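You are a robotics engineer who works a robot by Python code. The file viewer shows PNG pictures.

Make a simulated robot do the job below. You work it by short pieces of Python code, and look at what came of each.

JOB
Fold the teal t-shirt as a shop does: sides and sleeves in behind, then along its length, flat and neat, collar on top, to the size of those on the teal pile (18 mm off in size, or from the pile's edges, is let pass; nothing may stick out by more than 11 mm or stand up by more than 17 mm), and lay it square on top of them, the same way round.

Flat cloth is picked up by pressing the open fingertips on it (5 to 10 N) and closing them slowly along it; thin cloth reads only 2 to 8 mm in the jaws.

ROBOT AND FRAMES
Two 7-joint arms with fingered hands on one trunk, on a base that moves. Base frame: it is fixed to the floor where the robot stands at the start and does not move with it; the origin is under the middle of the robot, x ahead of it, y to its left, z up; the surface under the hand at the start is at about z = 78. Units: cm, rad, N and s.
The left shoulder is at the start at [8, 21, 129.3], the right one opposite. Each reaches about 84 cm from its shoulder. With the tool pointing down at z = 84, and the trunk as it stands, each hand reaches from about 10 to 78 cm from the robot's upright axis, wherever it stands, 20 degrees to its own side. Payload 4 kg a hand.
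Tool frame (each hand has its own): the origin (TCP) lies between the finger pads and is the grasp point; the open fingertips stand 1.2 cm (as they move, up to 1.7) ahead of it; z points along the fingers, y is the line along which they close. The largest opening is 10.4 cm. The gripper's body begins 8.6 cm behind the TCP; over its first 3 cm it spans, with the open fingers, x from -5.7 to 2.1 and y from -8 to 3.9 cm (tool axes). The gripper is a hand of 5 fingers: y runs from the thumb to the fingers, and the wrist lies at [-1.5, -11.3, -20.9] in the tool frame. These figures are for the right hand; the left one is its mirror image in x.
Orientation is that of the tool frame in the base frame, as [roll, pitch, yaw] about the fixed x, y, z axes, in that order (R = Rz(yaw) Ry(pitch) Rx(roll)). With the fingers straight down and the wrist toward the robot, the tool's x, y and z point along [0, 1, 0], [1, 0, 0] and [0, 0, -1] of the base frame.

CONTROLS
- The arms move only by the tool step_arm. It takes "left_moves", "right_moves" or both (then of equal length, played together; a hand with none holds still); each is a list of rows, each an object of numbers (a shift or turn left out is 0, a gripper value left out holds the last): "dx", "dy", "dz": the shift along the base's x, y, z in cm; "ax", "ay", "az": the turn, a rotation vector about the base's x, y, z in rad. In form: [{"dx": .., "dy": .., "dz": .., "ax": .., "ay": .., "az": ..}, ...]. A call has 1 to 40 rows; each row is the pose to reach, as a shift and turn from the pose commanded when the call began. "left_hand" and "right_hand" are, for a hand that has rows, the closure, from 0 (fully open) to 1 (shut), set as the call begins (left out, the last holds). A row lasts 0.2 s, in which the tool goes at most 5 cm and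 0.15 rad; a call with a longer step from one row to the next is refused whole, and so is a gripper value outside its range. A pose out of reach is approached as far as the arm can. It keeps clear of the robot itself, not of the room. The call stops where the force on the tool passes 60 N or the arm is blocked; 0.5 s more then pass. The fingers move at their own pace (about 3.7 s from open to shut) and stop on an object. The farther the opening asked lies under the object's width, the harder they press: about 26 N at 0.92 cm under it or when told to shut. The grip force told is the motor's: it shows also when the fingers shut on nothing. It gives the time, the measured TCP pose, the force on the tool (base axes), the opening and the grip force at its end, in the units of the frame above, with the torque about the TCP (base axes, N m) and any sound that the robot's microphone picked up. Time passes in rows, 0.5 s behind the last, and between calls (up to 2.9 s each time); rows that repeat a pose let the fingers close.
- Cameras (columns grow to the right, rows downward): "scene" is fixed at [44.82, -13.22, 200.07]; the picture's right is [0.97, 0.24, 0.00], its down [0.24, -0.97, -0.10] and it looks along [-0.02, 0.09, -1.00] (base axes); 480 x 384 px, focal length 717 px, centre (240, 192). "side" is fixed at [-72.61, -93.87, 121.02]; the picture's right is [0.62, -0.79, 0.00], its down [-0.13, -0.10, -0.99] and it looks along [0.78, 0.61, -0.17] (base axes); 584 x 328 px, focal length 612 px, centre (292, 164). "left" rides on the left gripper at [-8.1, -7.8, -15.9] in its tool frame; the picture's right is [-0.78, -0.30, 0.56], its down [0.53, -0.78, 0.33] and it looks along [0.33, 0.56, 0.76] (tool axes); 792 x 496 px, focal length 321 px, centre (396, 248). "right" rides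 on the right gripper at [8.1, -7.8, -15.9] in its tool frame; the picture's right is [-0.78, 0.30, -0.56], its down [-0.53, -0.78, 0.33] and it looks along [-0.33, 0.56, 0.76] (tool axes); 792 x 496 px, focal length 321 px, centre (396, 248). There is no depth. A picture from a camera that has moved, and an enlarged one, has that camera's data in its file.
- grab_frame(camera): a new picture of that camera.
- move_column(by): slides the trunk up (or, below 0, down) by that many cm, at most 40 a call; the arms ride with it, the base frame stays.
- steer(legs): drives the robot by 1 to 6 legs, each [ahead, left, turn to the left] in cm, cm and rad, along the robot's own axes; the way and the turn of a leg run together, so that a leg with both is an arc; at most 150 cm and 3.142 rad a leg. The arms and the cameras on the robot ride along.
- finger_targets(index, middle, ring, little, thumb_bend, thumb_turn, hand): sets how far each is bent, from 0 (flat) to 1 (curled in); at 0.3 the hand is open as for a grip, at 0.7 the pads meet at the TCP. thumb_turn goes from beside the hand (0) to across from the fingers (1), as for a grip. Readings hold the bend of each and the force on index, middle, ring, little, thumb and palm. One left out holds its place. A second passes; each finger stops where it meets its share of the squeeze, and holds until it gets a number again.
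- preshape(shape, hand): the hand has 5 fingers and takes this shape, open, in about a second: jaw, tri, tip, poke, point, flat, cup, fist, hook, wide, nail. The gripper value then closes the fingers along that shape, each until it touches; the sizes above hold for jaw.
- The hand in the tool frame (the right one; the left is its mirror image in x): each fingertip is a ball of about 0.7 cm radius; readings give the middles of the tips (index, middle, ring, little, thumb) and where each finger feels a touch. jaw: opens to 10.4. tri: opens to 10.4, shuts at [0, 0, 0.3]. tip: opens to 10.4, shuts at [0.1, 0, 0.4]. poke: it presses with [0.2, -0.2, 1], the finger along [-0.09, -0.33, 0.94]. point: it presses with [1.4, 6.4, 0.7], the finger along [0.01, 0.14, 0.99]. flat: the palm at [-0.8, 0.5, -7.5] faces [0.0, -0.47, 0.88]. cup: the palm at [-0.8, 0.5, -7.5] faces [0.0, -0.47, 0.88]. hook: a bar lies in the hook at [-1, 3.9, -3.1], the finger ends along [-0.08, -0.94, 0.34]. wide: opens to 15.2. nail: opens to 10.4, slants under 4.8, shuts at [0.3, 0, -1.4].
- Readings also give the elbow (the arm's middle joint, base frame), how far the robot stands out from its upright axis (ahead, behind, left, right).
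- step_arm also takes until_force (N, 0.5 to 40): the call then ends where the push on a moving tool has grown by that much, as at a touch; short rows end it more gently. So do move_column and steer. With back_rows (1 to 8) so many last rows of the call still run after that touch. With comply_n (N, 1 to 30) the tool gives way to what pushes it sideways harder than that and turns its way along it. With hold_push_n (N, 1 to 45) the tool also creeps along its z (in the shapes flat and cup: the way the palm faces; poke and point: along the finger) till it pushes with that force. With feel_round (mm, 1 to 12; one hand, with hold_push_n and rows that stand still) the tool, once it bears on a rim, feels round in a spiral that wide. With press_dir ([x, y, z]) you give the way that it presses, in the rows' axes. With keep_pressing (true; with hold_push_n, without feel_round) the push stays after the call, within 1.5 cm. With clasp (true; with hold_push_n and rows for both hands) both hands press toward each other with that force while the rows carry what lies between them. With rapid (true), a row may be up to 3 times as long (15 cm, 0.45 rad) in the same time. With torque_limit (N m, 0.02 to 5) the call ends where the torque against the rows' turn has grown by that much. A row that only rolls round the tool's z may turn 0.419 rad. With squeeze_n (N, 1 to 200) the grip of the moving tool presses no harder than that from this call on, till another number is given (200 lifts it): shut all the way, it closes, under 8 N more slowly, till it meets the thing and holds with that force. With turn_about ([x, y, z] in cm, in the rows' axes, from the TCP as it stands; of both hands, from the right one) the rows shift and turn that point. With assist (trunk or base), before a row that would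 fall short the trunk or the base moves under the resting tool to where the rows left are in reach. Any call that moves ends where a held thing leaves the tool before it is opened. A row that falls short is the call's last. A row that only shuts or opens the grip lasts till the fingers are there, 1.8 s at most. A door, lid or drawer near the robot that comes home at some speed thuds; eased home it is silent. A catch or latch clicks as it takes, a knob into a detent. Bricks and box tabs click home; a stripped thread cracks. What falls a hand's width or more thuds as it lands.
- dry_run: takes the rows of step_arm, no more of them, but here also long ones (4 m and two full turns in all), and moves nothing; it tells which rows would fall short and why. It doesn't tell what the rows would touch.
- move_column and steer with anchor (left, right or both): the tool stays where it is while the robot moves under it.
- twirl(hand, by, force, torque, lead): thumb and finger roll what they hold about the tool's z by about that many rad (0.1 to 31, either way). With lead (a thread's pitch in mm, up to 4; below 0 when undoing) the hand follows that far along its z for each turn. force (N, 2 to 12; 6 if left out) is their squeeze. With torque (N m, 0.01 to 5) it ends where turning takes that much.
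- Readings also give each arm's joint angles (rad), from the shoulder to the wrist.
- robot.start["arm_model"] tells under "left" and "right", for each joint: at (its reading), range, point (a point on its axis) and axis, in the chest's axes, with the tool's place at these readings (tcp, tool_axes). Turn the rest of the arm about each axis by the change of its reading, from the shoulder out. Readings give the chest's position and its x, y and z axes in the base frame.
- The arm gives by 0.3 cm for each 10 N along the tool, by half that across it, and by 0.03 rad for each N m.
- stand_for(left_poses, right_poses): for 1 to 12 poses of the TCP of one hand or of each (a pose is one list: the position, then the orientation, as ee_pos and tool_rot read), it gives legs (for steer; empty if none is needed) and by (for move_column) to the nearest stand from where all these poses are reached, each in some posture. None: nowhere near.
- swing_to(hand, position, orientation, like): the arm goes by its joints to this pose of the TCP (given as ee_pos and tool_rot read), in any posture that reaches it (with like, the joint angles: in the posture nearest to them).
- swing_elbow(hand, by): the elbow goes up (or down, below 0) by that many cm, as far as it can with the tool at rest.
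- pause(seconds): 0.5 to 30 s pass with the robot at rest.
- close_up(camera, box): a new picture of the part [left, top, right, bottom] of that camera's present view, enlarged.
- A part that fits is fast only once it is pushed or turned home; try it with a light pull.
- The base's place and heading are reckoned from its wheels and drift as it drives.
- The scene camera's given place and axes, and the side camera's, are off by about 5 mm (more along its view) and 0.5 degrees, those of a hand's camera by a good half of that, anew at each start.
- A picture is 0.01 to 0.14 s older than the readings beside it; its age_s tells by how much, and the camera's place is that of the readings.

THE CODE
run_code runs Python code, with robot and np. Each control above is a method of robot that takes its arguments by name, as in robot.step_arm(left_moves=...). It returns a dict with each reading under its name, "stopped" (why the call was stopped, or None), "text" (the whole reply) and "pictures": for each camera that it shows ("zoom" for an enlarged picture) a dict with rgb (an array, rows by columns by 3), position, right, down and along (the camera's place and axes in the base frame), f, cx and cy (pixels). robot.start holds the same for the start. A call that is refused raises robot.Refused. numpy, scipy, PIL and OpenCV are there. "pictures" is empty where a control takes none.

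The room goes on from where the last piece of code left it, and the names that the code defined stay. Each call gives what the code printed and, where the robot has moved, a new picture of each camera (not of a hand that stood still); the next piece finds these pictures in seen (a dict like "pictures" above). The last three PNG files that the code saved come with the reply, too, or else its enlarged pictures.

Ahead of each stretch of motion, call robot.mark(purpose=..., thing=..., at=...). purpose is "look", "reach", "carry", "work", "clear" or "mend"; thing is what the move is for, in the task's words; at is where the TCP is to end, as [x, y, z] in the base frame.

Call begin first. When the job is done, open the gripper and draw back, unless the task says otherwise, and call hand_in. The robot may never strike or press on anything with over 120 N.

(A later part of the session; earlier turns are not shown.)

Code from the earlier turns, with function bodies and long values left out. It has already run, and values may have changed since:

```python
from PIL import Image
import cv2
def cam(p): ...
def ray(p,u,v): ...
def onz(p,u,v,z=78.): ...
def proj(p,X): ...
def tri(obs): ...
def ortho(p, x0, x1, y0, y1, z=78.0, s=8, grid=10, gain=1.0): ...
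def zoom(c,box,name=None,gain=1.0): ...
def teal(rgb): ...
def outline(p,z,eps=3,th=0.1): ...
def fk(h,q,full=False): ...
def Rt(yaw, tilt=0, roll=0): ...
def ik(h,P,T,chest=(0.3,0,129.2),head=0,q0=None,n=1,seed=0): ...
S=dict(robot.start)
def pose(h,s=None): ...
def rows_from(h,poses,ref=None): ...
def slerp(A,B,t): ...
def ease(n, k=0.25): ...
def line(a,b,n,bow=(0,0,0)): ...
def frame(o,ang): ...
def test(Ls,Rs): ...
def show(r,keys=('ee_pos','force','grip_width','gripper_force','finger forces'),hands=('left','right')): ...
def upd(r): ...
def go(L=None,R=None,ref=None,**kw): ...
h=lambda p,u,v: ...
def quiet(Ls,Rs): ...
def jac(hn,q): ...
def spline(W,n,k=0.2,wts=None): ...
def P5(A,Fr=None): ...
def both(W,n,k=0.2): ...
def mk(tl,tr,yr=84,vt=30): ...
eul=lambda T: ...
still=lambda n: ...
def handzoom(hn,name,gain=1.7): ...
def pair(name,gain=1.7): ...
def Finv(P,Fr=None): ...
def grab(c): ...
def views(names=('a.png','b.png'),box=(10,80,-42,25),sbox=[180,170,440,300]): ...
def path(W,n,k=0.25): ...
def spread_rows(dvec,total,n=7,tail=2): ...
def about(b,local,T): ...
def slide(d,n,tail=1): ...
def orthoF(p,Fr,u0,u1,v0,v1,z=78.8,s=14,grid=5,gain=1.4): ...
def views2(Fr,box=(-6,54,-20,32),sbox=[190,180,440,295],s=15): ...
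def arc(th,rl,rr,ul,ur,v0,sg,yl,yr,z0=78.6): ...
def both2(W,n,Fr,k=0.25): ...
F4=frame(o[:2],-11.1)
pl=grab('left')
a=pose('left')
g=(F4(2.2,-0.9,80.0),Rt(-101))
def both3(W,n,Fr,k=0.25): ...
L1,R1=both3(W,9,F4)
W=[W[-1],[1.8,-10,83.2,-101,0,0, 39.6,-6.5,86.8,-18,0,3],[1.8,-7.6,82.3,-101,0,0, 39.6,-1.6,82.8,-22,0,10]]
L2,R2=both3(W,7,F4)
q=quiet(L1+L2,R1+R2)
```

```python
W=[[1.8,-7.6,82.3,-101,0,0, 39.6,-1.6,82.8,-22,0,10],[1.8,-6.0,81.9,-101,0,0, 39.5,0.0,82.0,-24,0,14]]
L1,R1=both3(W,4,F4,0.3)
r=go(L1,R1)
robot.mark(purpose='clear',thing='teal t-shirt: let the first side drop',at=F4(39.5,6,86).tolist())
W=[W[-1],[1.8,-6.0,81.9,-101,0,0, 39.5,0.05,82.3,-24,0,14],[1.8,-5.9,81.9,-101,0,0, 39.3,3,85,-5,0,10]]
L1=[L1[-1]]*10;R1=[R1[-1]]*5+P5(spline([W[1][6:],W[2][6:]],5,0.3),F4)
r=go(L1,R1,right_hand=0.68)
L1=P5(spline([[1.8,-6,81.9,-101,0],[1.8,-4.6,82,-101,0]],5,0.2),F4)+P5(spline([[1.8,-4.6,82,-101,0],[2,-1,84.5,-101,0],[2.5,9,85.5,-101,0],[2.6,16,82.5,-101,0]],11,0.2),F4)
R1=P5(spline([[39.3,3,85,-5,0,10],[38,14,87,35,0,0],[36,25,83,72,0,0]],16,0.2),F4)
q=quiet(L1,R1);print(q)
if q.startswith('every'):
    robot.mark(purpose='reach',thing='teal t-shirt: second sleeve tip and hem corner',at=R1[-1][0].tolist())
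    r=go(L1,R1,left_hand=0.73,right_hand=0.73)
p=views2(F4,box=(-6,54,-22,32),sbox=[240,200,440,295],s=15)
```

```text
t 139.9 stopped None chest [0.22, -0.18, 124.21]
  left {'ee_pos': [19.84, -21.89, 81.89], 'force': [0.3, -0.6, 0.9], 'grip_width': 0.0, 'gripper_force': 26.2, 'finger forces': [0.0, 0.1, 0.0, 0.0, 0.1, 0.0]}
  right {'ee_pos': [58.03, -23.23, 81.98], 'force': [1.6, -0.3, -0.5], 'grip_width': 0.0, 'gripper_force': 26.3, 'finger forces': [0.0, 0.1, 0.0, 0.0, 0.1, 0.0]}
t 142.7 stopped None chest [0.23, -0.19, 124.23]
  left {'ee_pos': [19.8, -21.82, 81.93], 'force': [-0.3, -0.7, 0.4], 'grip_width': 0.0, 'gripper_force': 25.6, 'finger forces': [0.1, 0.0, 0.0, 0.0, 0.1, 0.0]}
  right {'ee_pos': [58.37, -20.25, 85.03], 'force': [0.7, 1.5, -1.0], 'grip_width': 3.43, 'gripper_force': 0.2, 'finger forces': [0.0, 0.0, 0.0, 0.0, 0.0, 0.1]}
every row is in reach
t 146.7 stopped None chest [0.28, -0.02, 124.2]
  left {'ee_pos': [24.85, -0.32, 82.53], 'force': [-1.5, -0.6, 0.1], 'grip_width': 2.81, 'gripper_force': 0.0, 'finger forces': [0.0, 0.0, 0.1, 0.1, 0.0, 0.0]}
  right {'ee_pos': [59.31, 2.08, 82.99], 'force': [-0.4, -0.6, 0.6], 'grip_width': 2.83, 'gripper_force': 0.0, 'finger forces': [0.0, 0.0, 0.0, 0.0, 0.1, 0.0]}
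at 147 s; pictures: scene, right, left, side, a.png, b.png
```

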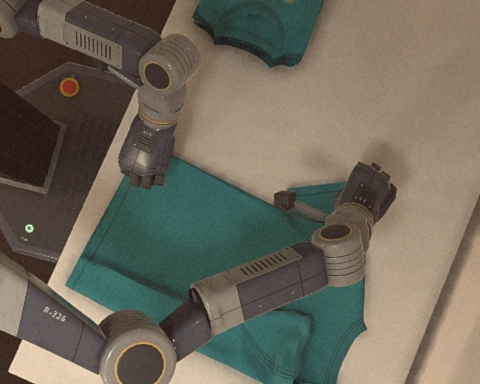

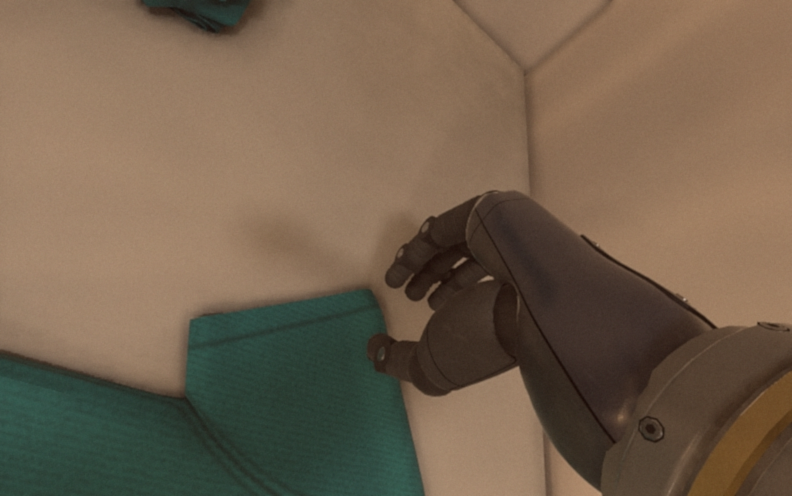

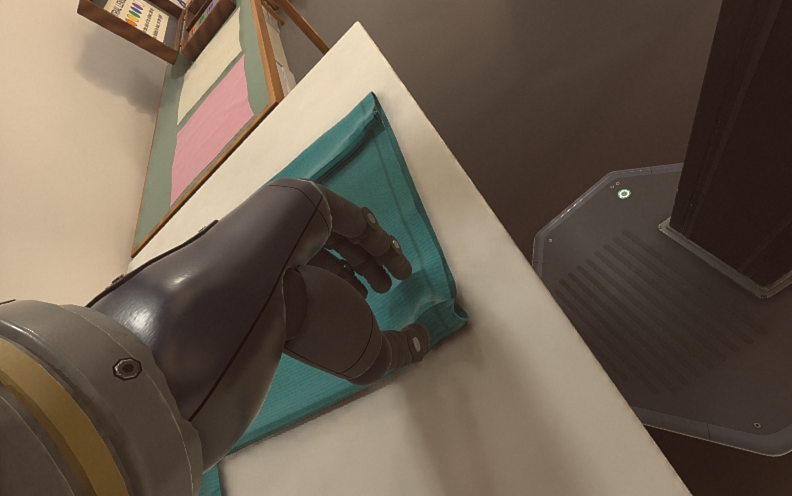

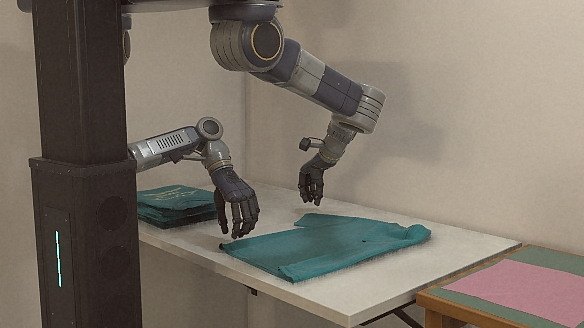

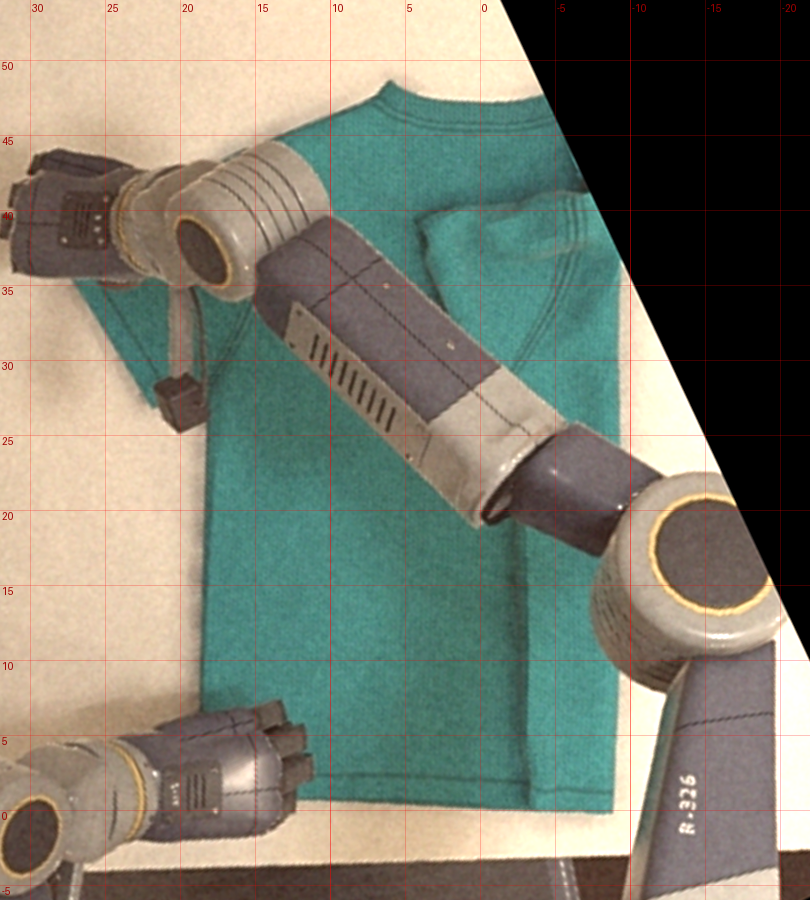

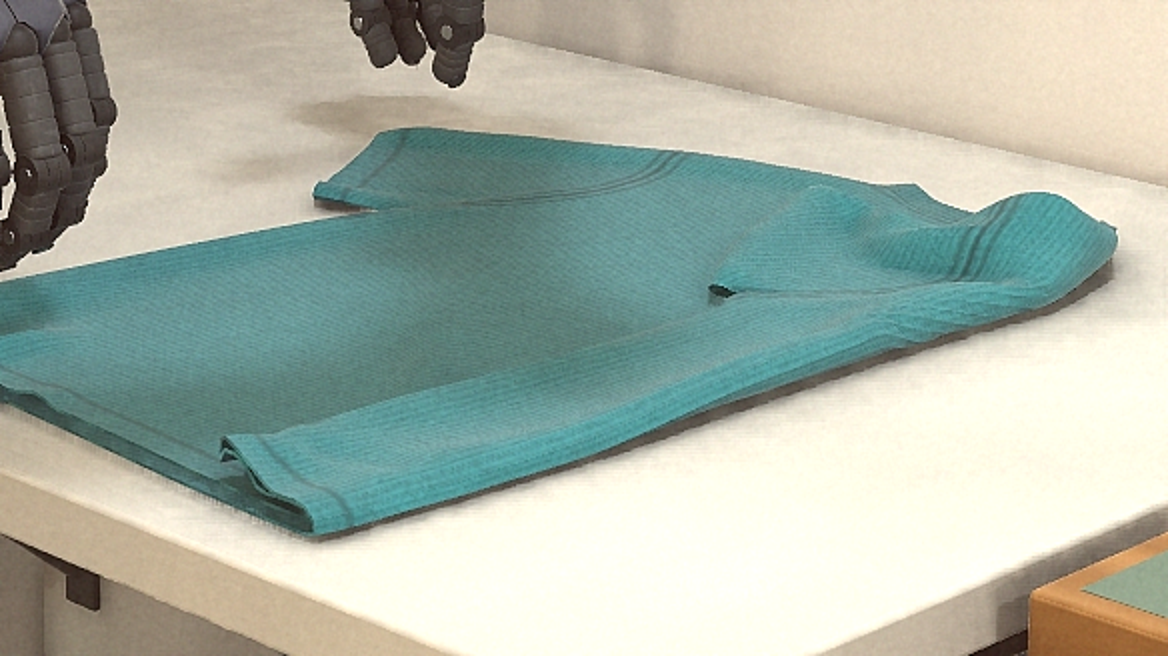

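```python
pr=grab('right');I1=orthoF(pr,F4,24,44,14,34,z=78.4,s=32,grid=1,gain=1.5)
pl=grab('left');I2=orthoF(pl,F4,-6,14,6,26,z=78.9,s=32,grid=1,gain=1.4)
I=Image.new('RGB',(1280,640));I.paste(I1,(0,0));I.paste(I2,(640,0));I.save('a.png')
zs=zoom('side',[210,225,280,270],'b.png',1.5)
print(S['right_joint angles'],S['right_fingertips'])
```

```text
[0.173, 1.133, -1.503, 0.757, 1.728, -0.822, -0.904] [[0.61, 2.19, 0.47], [-1.13, 2.21, 0.3], [-2.7, 2.19, 0.03], [-4.27, 2.32, -1.23], [-0.03, -2.23, 0.27]]
at 147 s; pictures: a.png, b.png
```

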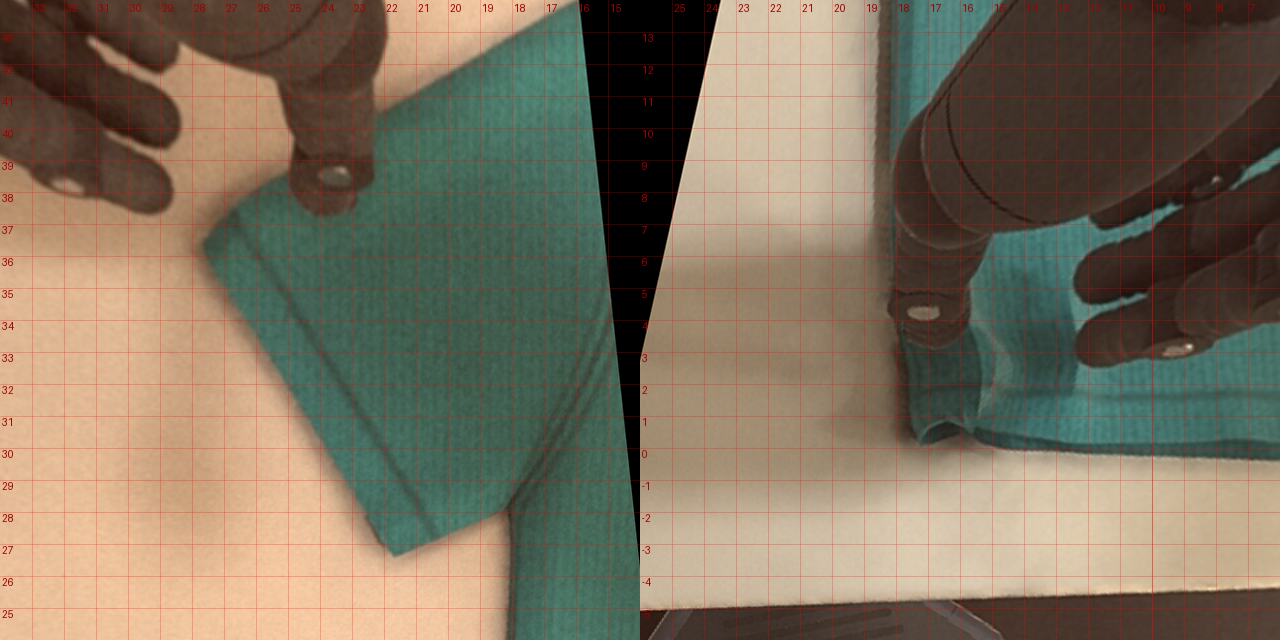

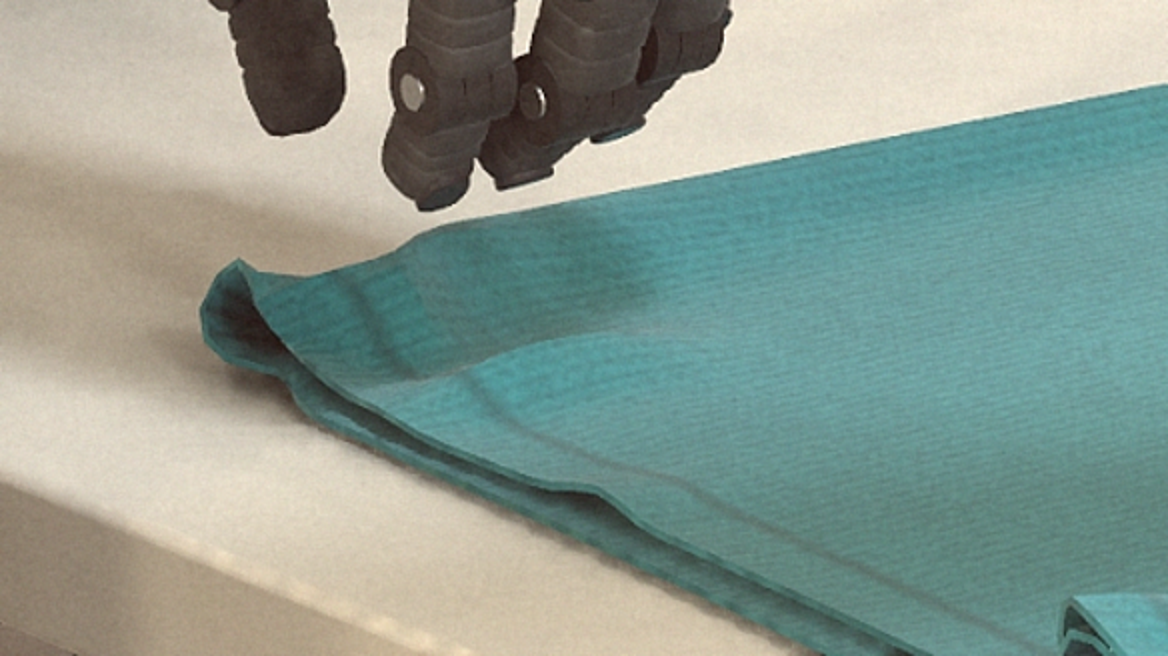

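```python
robot.mark(purpose='reach',thing='teal t-shirt: second sleeve tip and hem corner',at=F4(36.1,26.0,79.3).tolist())
gL=(F4(2.1,16.4,79.45),Rt(-101));gR=(F4(36.1,26.0,79.35),Rt(76))
r=go(line(pose('left'),gL,5),line(pose('right'),gR,5),left_hand=0.73,right_hand=0.77)
r=upd(robot.step_arm(left_moves=still(4),right_moves=still(4),hold_push_n=6));show(r)
V4=F4(0,1,0)-F4(0,0,0)
r=upd(robot.step_arm(left_moves=spread_rows(-V4,1.1,5,3),right_moves=spread_rows(-V4,1.1,5,3),hold_push_n=6,left_hand=1,right_hand=1));show(r)
pair('a.png',1.5)
```

```text
t 148.1 stopped None chest [0.27, -0.03, 124.28]
  left {'ee_pos': [24.48, 0.06, 79.46], 'force': [-0.5, -0.2, 1.0], 'grip_width': 2.81, 'gripper_force': 0.1, 'finger forces': [0.0, 0.0, 0.1, 0.0, 0.0, 0.1]}
  right {'ee_pos': [59.68, 2.9, 79.34], 'force': [1.7, 0.8, 0.6], 'grip_width': 2.53, 'gripper_force': 0.0, 'finger forces': [0.0, 0.1, 0.0, 0.1, 0.0, 0.0]}
t 149.1 stopped None chest [0.17, -0.03, 124.29]
  left {'ee_pos': [24.43, -0.01, 79.31], 'force': [0.4, 0.2, 5.7], 'grip_width': 2.83, 'gripper_force': 0.0, 'finger forces': [0.0, 0.0, 0.0, 0.0, 0.0, 0.0]}
  right {'ee_pos': [59.75, 2.95, 79.19], 'force': [1.1, 0.0, 6.2], 'grip_width': 2.58, 'gripper_force': 0.1, 'finger forces': [0.1, 0.0, 0.0, 0.0, 0.0, 0.0]}
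t 151.2 stopped None chest [0.15, -0.04, 124.27]
  left {'ee_pos': [24.26, -1.0, 79.42], 'force': [0.3, -0.5, 4.7], 'grip_width': 0.0, 'gripper_force': 26.3, 'finger forces': [0.0, 0.1, 0.0, 0.0, 0.0, 0.0]}
  right {'ee_pos': [59.54, 1.81, 79.19], 'force': [-0.8, 0.1, 7.1], 'grip_width': 0.0, 'gripper_force': 26.4, 'finger forces': [0.0, 1.2, 0.0, 0.0, 0.0, 0.0]}
at 152 s; pictures: scene, right, left, side, a.png
```

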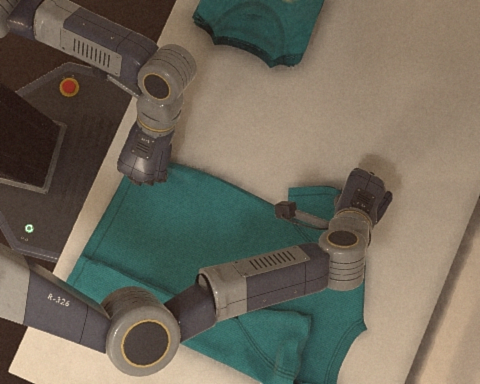

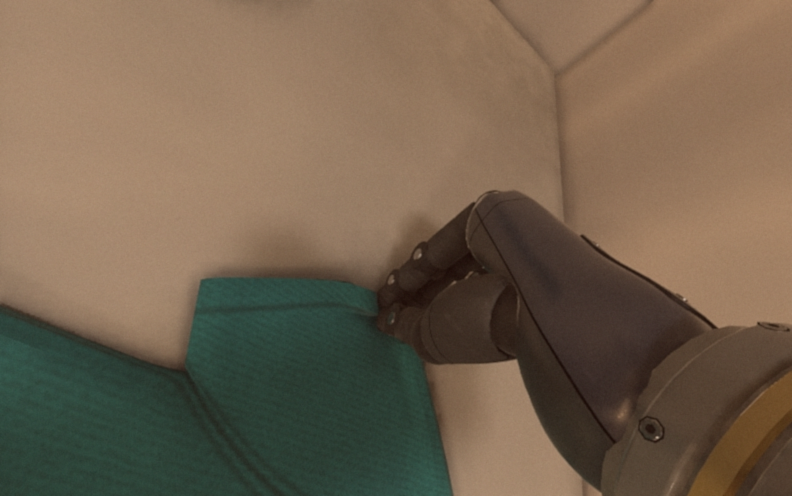

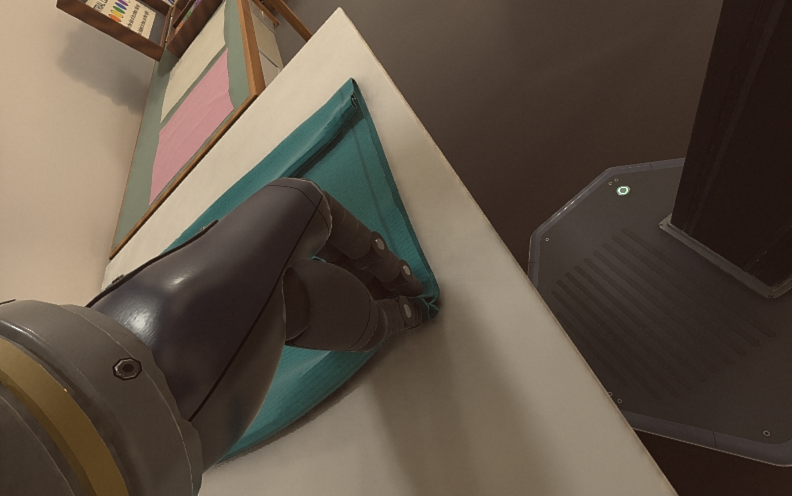

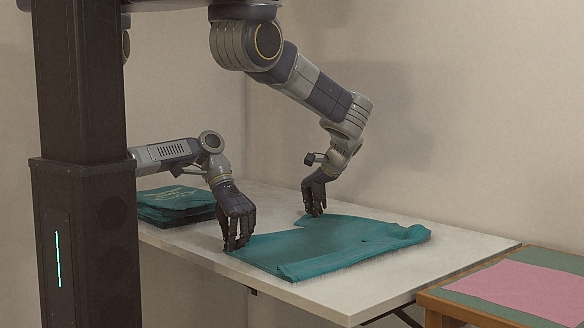

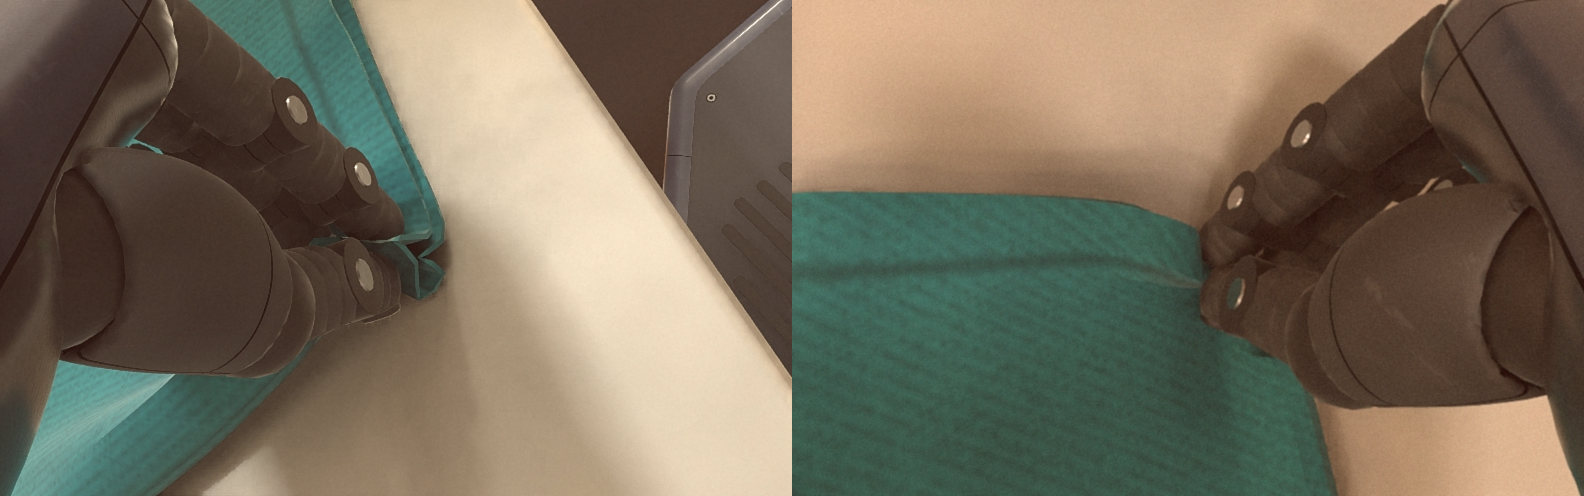

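```python
l=Finv(S['left_ee_pos'],F4);rr=Finv(S['right_ee_pos'],F4);print(l,rr)
W=[[*l,-101,0,0,*rr,76,0,0],[l[0],15.1,80.6,-101,0,0,rr[0],24.4,82.3,76,0,0]]
L1,R1=both3(W,3,F4,0.3)
robot.mark(purpose='work',thing='teal t-shirt: fold the second side and sleeve onto the back',at=F4(36.1,-4,82).tolist())
r=go(L1,R1);pair('a.png',1.5)
zs=zoom('side',[275,175,365,235],'b.png',1.5)
```

```text
[ 2.13 15.29 79.42] [36.21 24.84 79.19]
t 153.1 stopped None chest [0.28, -0.03, 124.27]
  left {'ee_pos': [24.23, -1.19, 80.43], 'force': [-0.3, -0.2, 0.7], 'grip_width': 0.0, 'gripper_force': 26.3, 'finger forces': [0.0, 0.1, 0.1, 0.0, 0.0, 0.0]}
  right {'ee_pos': [59.37, 1.36, 81.98], 'force': [1.8, 1.3, -0.8], 'grip_width': 0.0, 'gripper_force': 21.4, 'finger forces': [0.0, 0.0, 0.0, 0.1, 0.1, 0.0]}
at 155 s; pictures: scene, right, left, side, a.png, b.png
```

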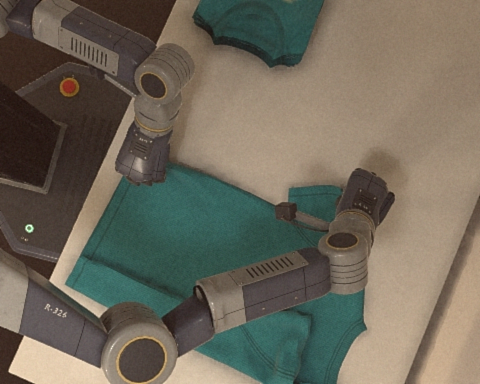

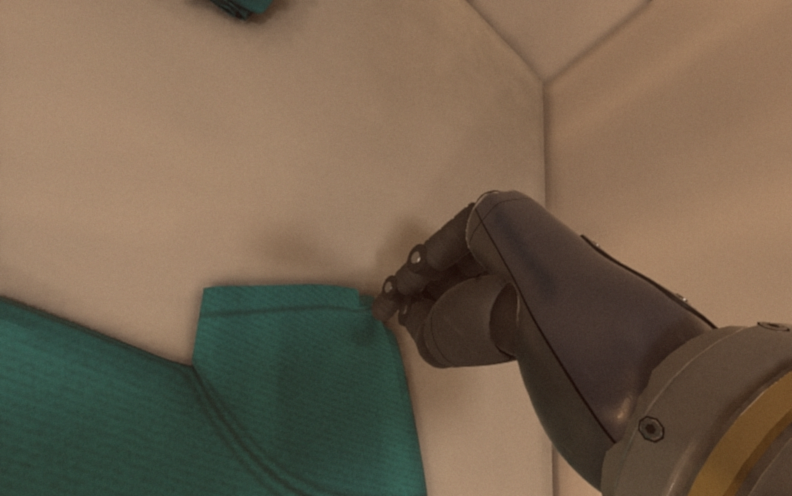

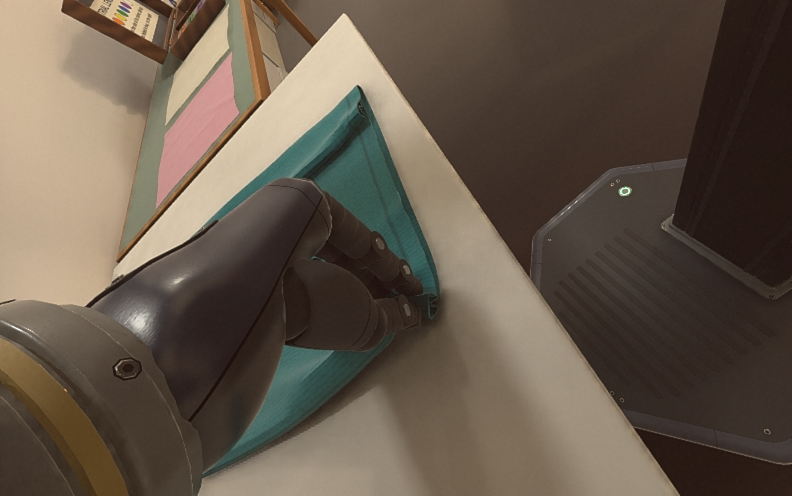

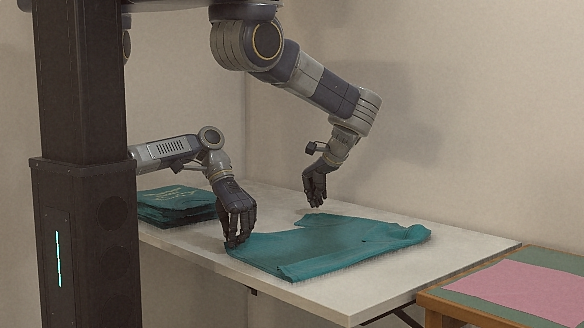

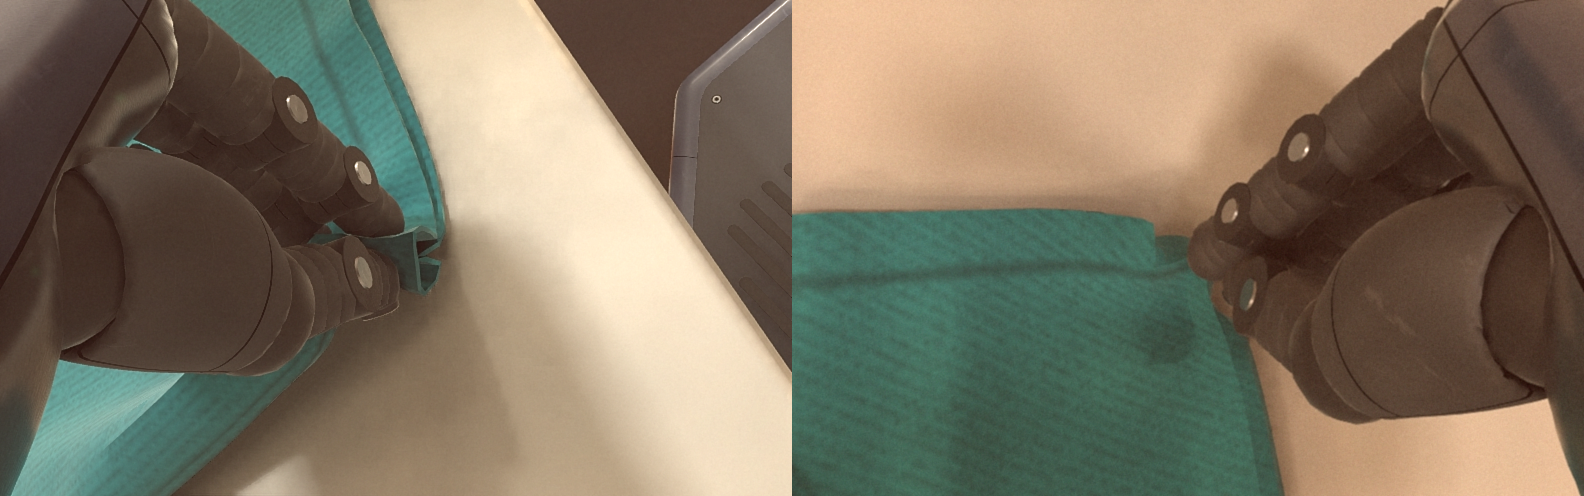

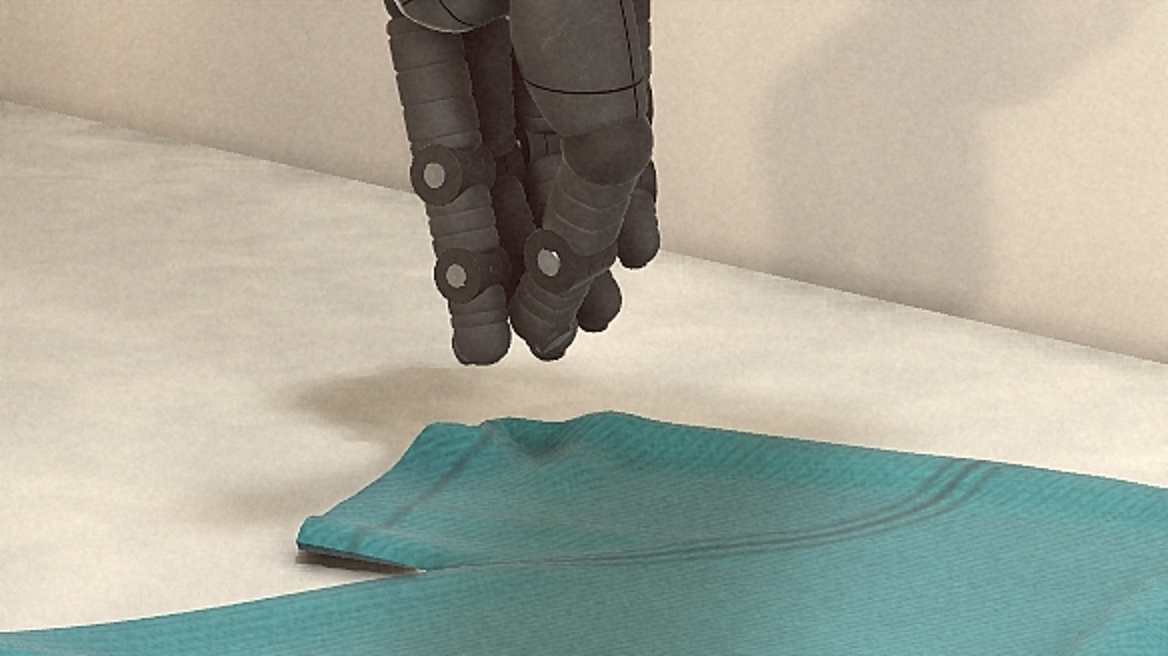

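```python
b=pose('right')
r=go(None,line(b,(F4(35.6,24.6,81.6),Rt(88)),5),right_hand=0.68)
pr=grab('right');orthoF(pr,F4,24,44,14,34,z=78.5,s=36,grid=1,gain=1.5).save('a.png')
print(S['right_fingertips'])
```

```text
t 159.1 stopped None chest [0.28, -0.02, 124.27]
  left {'ee_pos': [24.23, -1.19, 80.41], 'force': [-0.4, -0.3, 0.7], 'grip_width': 0.0, 'gripper_force': 25.9, 'finger forces': [0.1, 0.0, 0.0, 0.0, 0.0, 0.0]}
  right {'ee_pos': [58.91, 1.71, 81.63], 'force': [2.0, -0.1, -0.2], 'grip_width': 3.36, 'gripper_force': 0.0, 'finger forces': [0.0, 0.0, 0.0, 0.1, 0.0, 0.1]}
[[0.76, 2.54, 0.4], [-1.19, 2.36, 0.39], [-2.79, 2.44, -0.05], [-4.24, 2.59, -1.16], [-0.24, -2.49, 0.32]]
at 160 s; pictures: scene, right, side, a.png
```

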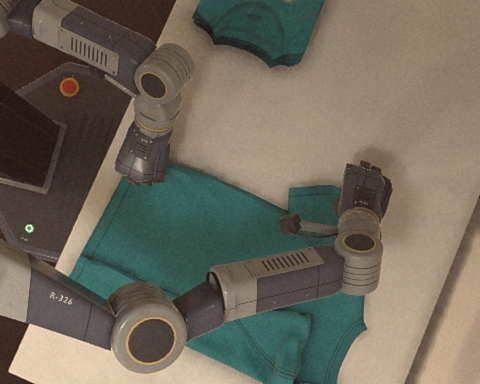

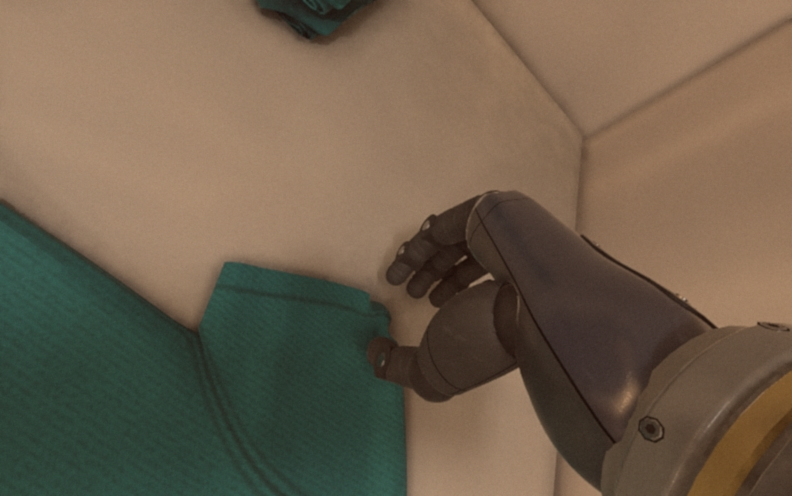

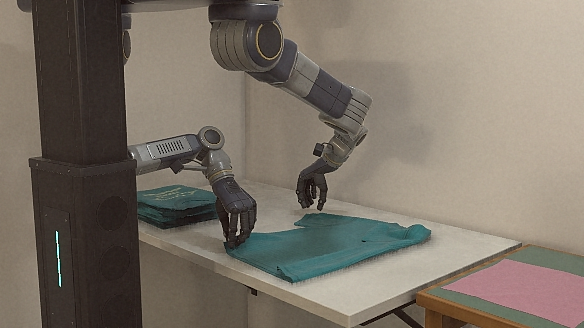

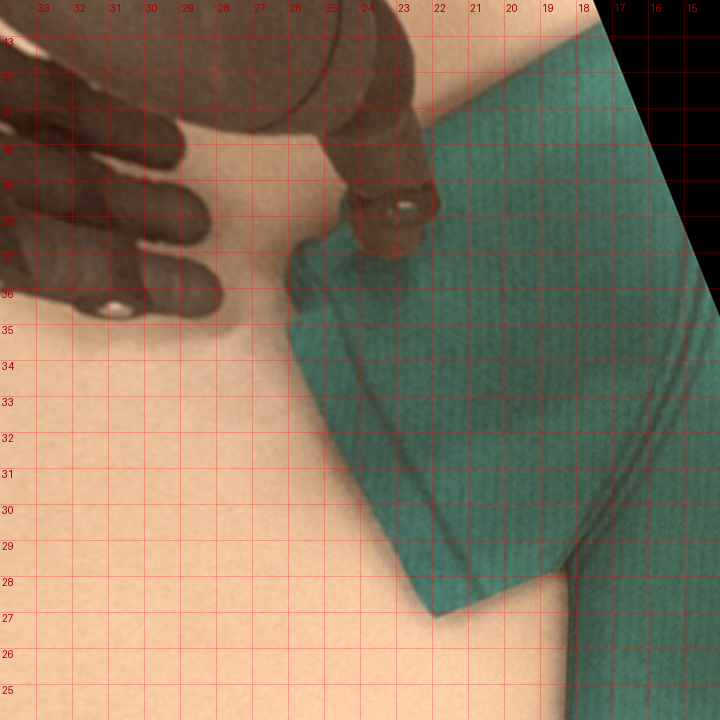

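```python
gR=(F4(35.3,23.2,79.4),Rt(88))
r=go(None,line(pose('right'),gR,4),right_hand=0.70)
r=upd(robot.step_arm(right_moves=still(4),hold_push_n=7));show(r,hands=['right'])
r=upd(robot.step_arm(right_moves=spread_rows(-V4,0.7,5,3),hold_push_n=7,right_hand=1));show(r,hands=['right'])
zr=zoom('right',[252,200,492,400],'a.png',1.6)
```

```text
t 165.0 stopped None chest [0.27, -0.03, 124.28]
  left {'ee_pos': [24.23, -1.2, 80.41], 'force': [-0.3, -0.3, 0.7], 'grip_width': 0.0, 'gripper_force': 26.4, 'finger forces': [0.0, 0.0, 0.0, 0.1, 0.0, 0.0]}
  right {'ee_pos': [58.38, 0.37, 79.29], 'force': [2.1, 1.1, 1.2], 'grip_width': 3.31, 'gripper_force': 0.0, 'finger forces': [0.0, 0.0, 0.0, 0.1, 0.0, 0.0]}
t 166.6 stopped None chest [0.22, -0.02, 124.28]
  right {'ee_pos': [58.41, 0.46, 79.13], 'force': [1.5, 1.6, 5.7], 'grip_width': 2.65, 'gripper_force': 2.3, 'finger forces': [0.0, 0.0, 0.0, 0.0, 0.0, 0.0]}
t 169.1 stopped None chest [0.21, -0.02, 124.28]
  right {'ee_pos': [58.33, -0.25, 79.12], 'force': [0.9, 2.0, 6.7], 'grip_width': 0.53, 'gripper_force': 26.1, 'finger forces': [0.0, 0.0, 0.1, 0.1, 0.0, 0.0]}
at 170 s; pictures: scene, right, side, a.png
```

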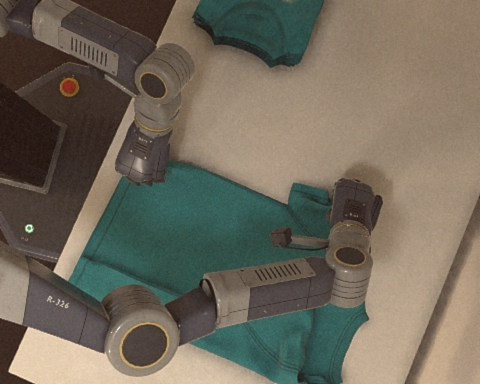

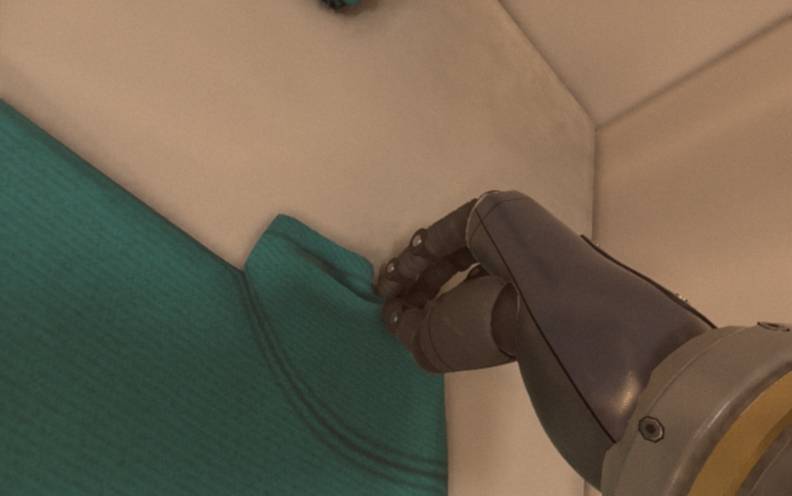

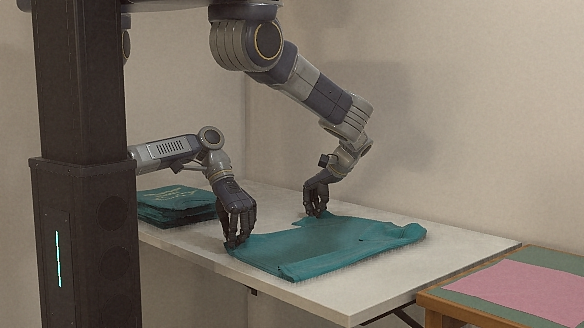

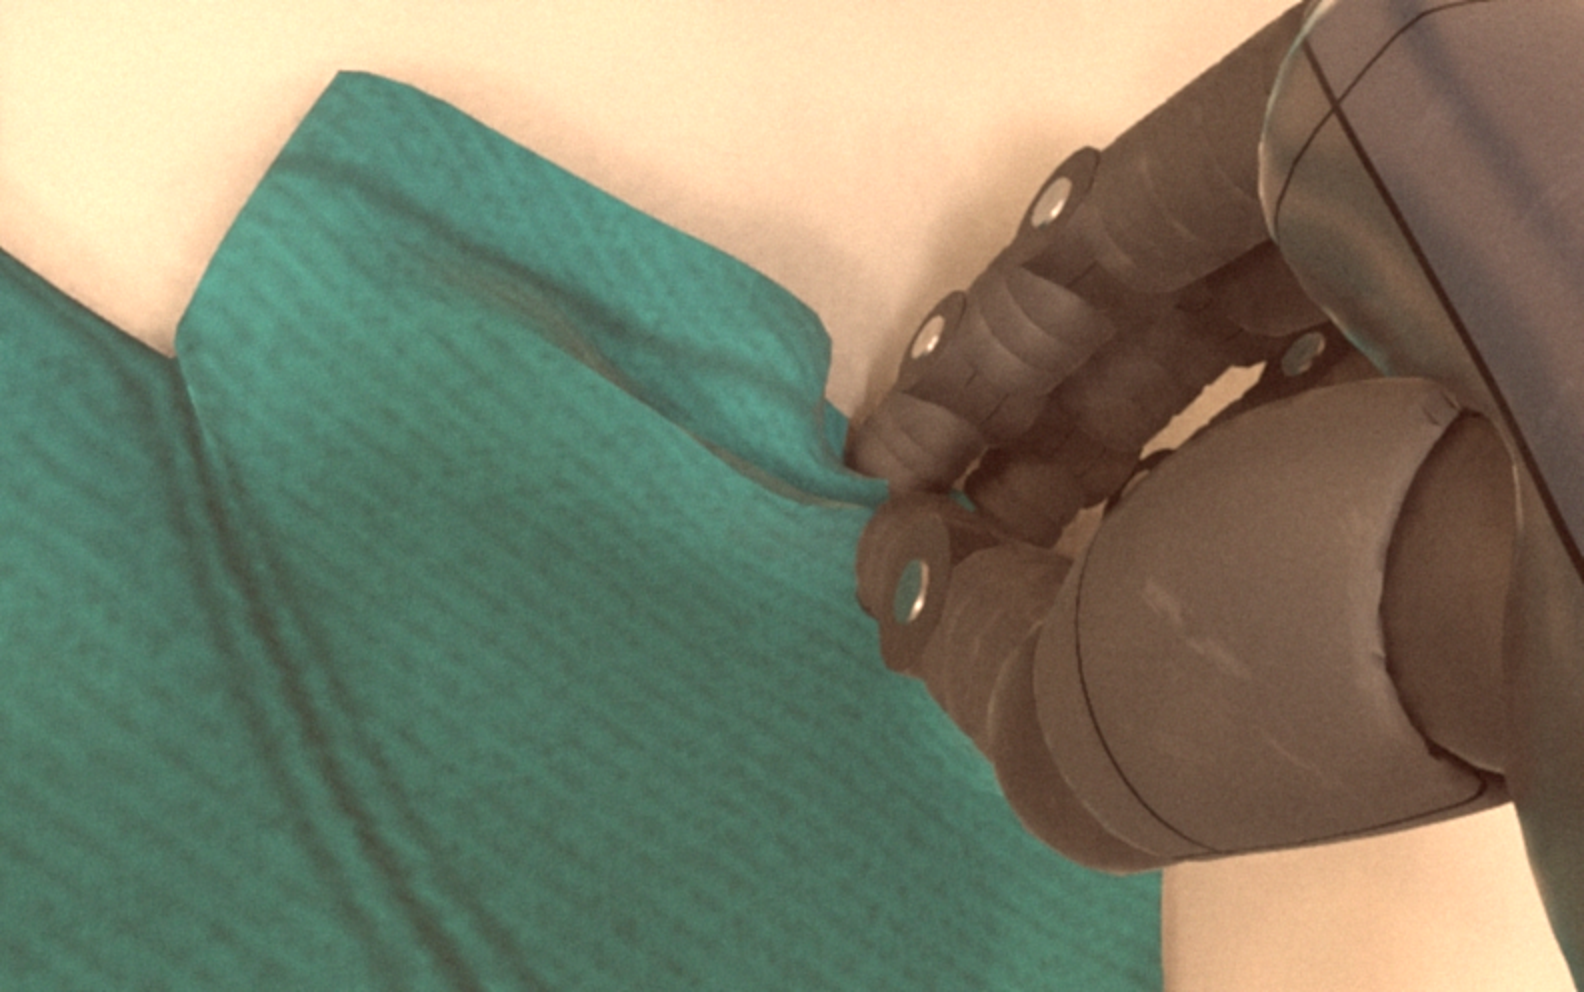

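```python
p=views2(F4,box=(-6,54,-22,32),sbox=[200,190,440,295],s=15)
zs=zoom('side',[270,215,440,295],None)
# silhouette of fold A from the side camera
m=cv2.GaussianBlur(teal(zs['rgb']),(0,0),1.0)>0.08
for u in range(95,540,40):
    col=np.where(m[:,u])[0]
    if len(col): print(u,Finv(onz(zs,u+.5,col.max()+1,78.25),F4))
print(Finv(S['right_ee_pos'],F4),Finv(S['left_ee_pos'],F4))
```

```text
95 [ 1.000e-02 -9.040e+00  7.825e+01]
135 [ 3.03 -9.09 78.25]
175 [ 6.26 -9.02 78.25]
215 [ 9.61 -8.95 78.25]
255 [13.21 -8.75 78.25]
295 [17.37 -8.15 78.25]
335 [21.45 -7.79 78.25]
375 [25.54 -7.55 78.25]
415 [29.82 -7.3  78.25]
455 [33.92 -7.34 78.25]
495 [38.19 -7.37 78.25]
535 [46.51 -4.46 78.25]
[35.42 22.59 79.12] [ 2.11 15.1  80.42]
at 176 s; pictures: a.png, b.png
```

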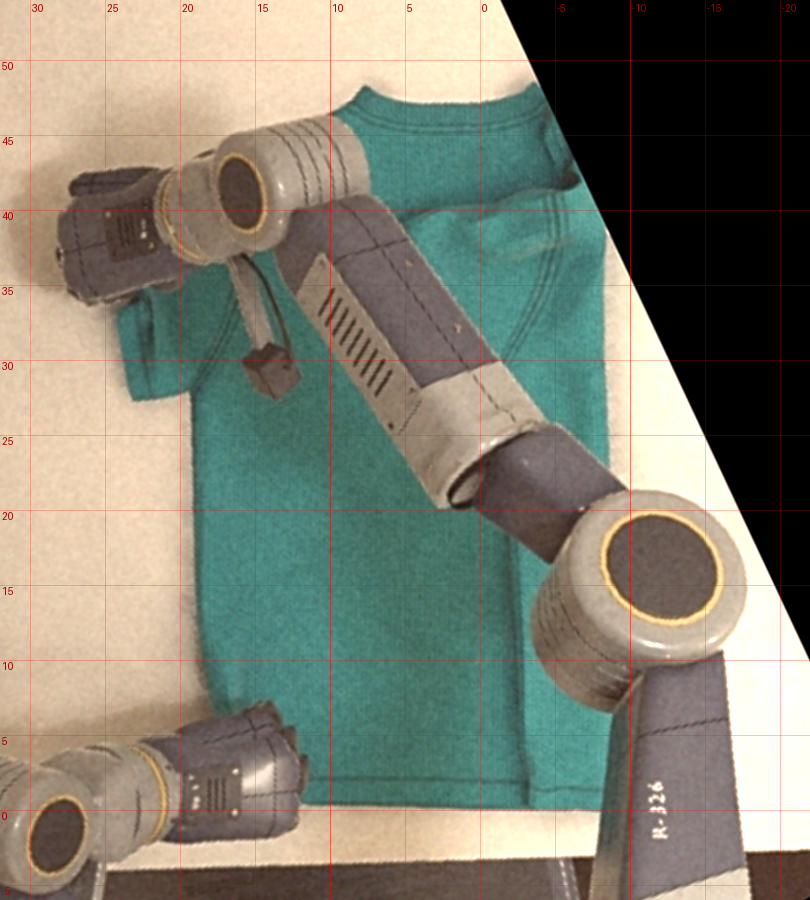

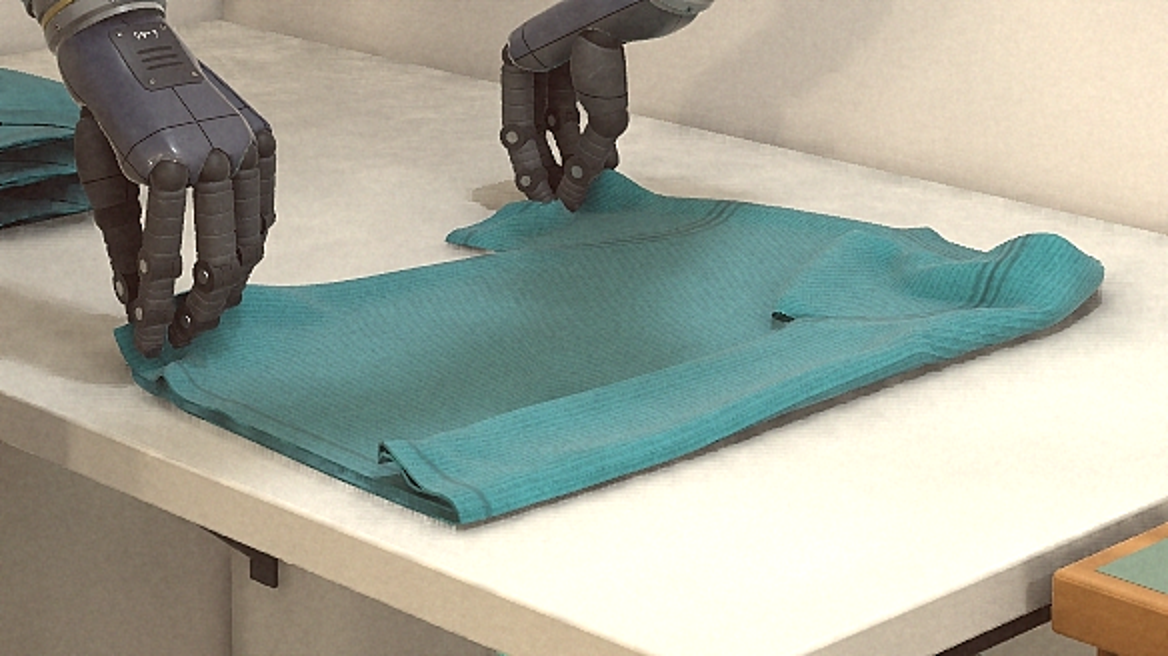

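```python
o=F4(0,-0.1,0);F5=frame(o[:2],-8.8)
l=Finv(S['left_ee_pos'],F5);rr=Finv(S['right_ee_pos'],F5);print(l,rr)
def arcB(th,rl,rr_,tl,tr,yr):
    t=np.radians(th)
    return [2.4,10.5+rl*np.cos(t),78.6+rl*np.sin(t),-100,tl,0, 36.3,10.2+rr_*np.cos(t),78.6+rr_*np.sin(t),yr,tr,0]
W=[[*l,-101,0,0,*rr,88,0,0],arcB(30,5.3,10.8,0,0,87),arcB(60,5.2,10.8,0,2,85),arcB(90,5.1,10.7,-2,8,83),arcB(120,5.0,10.7,-6,15,82),[2.3,7.6,82.4,-100,-10,0,36.3,0.8,83.6,82,22,0]]
W[4][1]=8.9;W[4][2]=83.2
L1,R1=both3(W,14,F5,0.2);q=quiet(L1,R1);print(q)
if q.startswith('every'):
    robot.mark(purpose='work',thing='teal t-shirt: fold the second side and sleeve onto the back',at=R1[-1][0].tolist())
    r=go(L1,R1);p=views2(F5,box=(-6,54,-20,26),sbox=[220,180,440,295],s=15)
    orthoF(grab('right'),F5,14,54,-14,20,z=79.2,s=20).save('c.png')
```

```text
[ 2.71 15.1  80.42] [36.3  21.25 79.12]
every row is in reach
t 183.0 stopped None chest [0.25, -0.15, 124.19]
  left {'ee_pos': [22.67, -8.67, 82.39], 'force': [0.8, 0.0, -0.5], 'grip_width': 0.0, 'gripper_force': 26.0, 'finger forces': [0.0, 0.0, 0.0, 0.0, 0.1, 0.0]}
  right {'ee_pos': [55.08, -20.57, 83.2], 'force': [2.0, -1.2, -0.1], 'grip_width': 0.28, 'gripper_force': 26.0, 'finger forces': [0.0, 0.0, 0.0, 0.1, 0.1, 0.0]}
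at 183 s; pictures: scene, right, left, side, a.png, b.png, c.png
```

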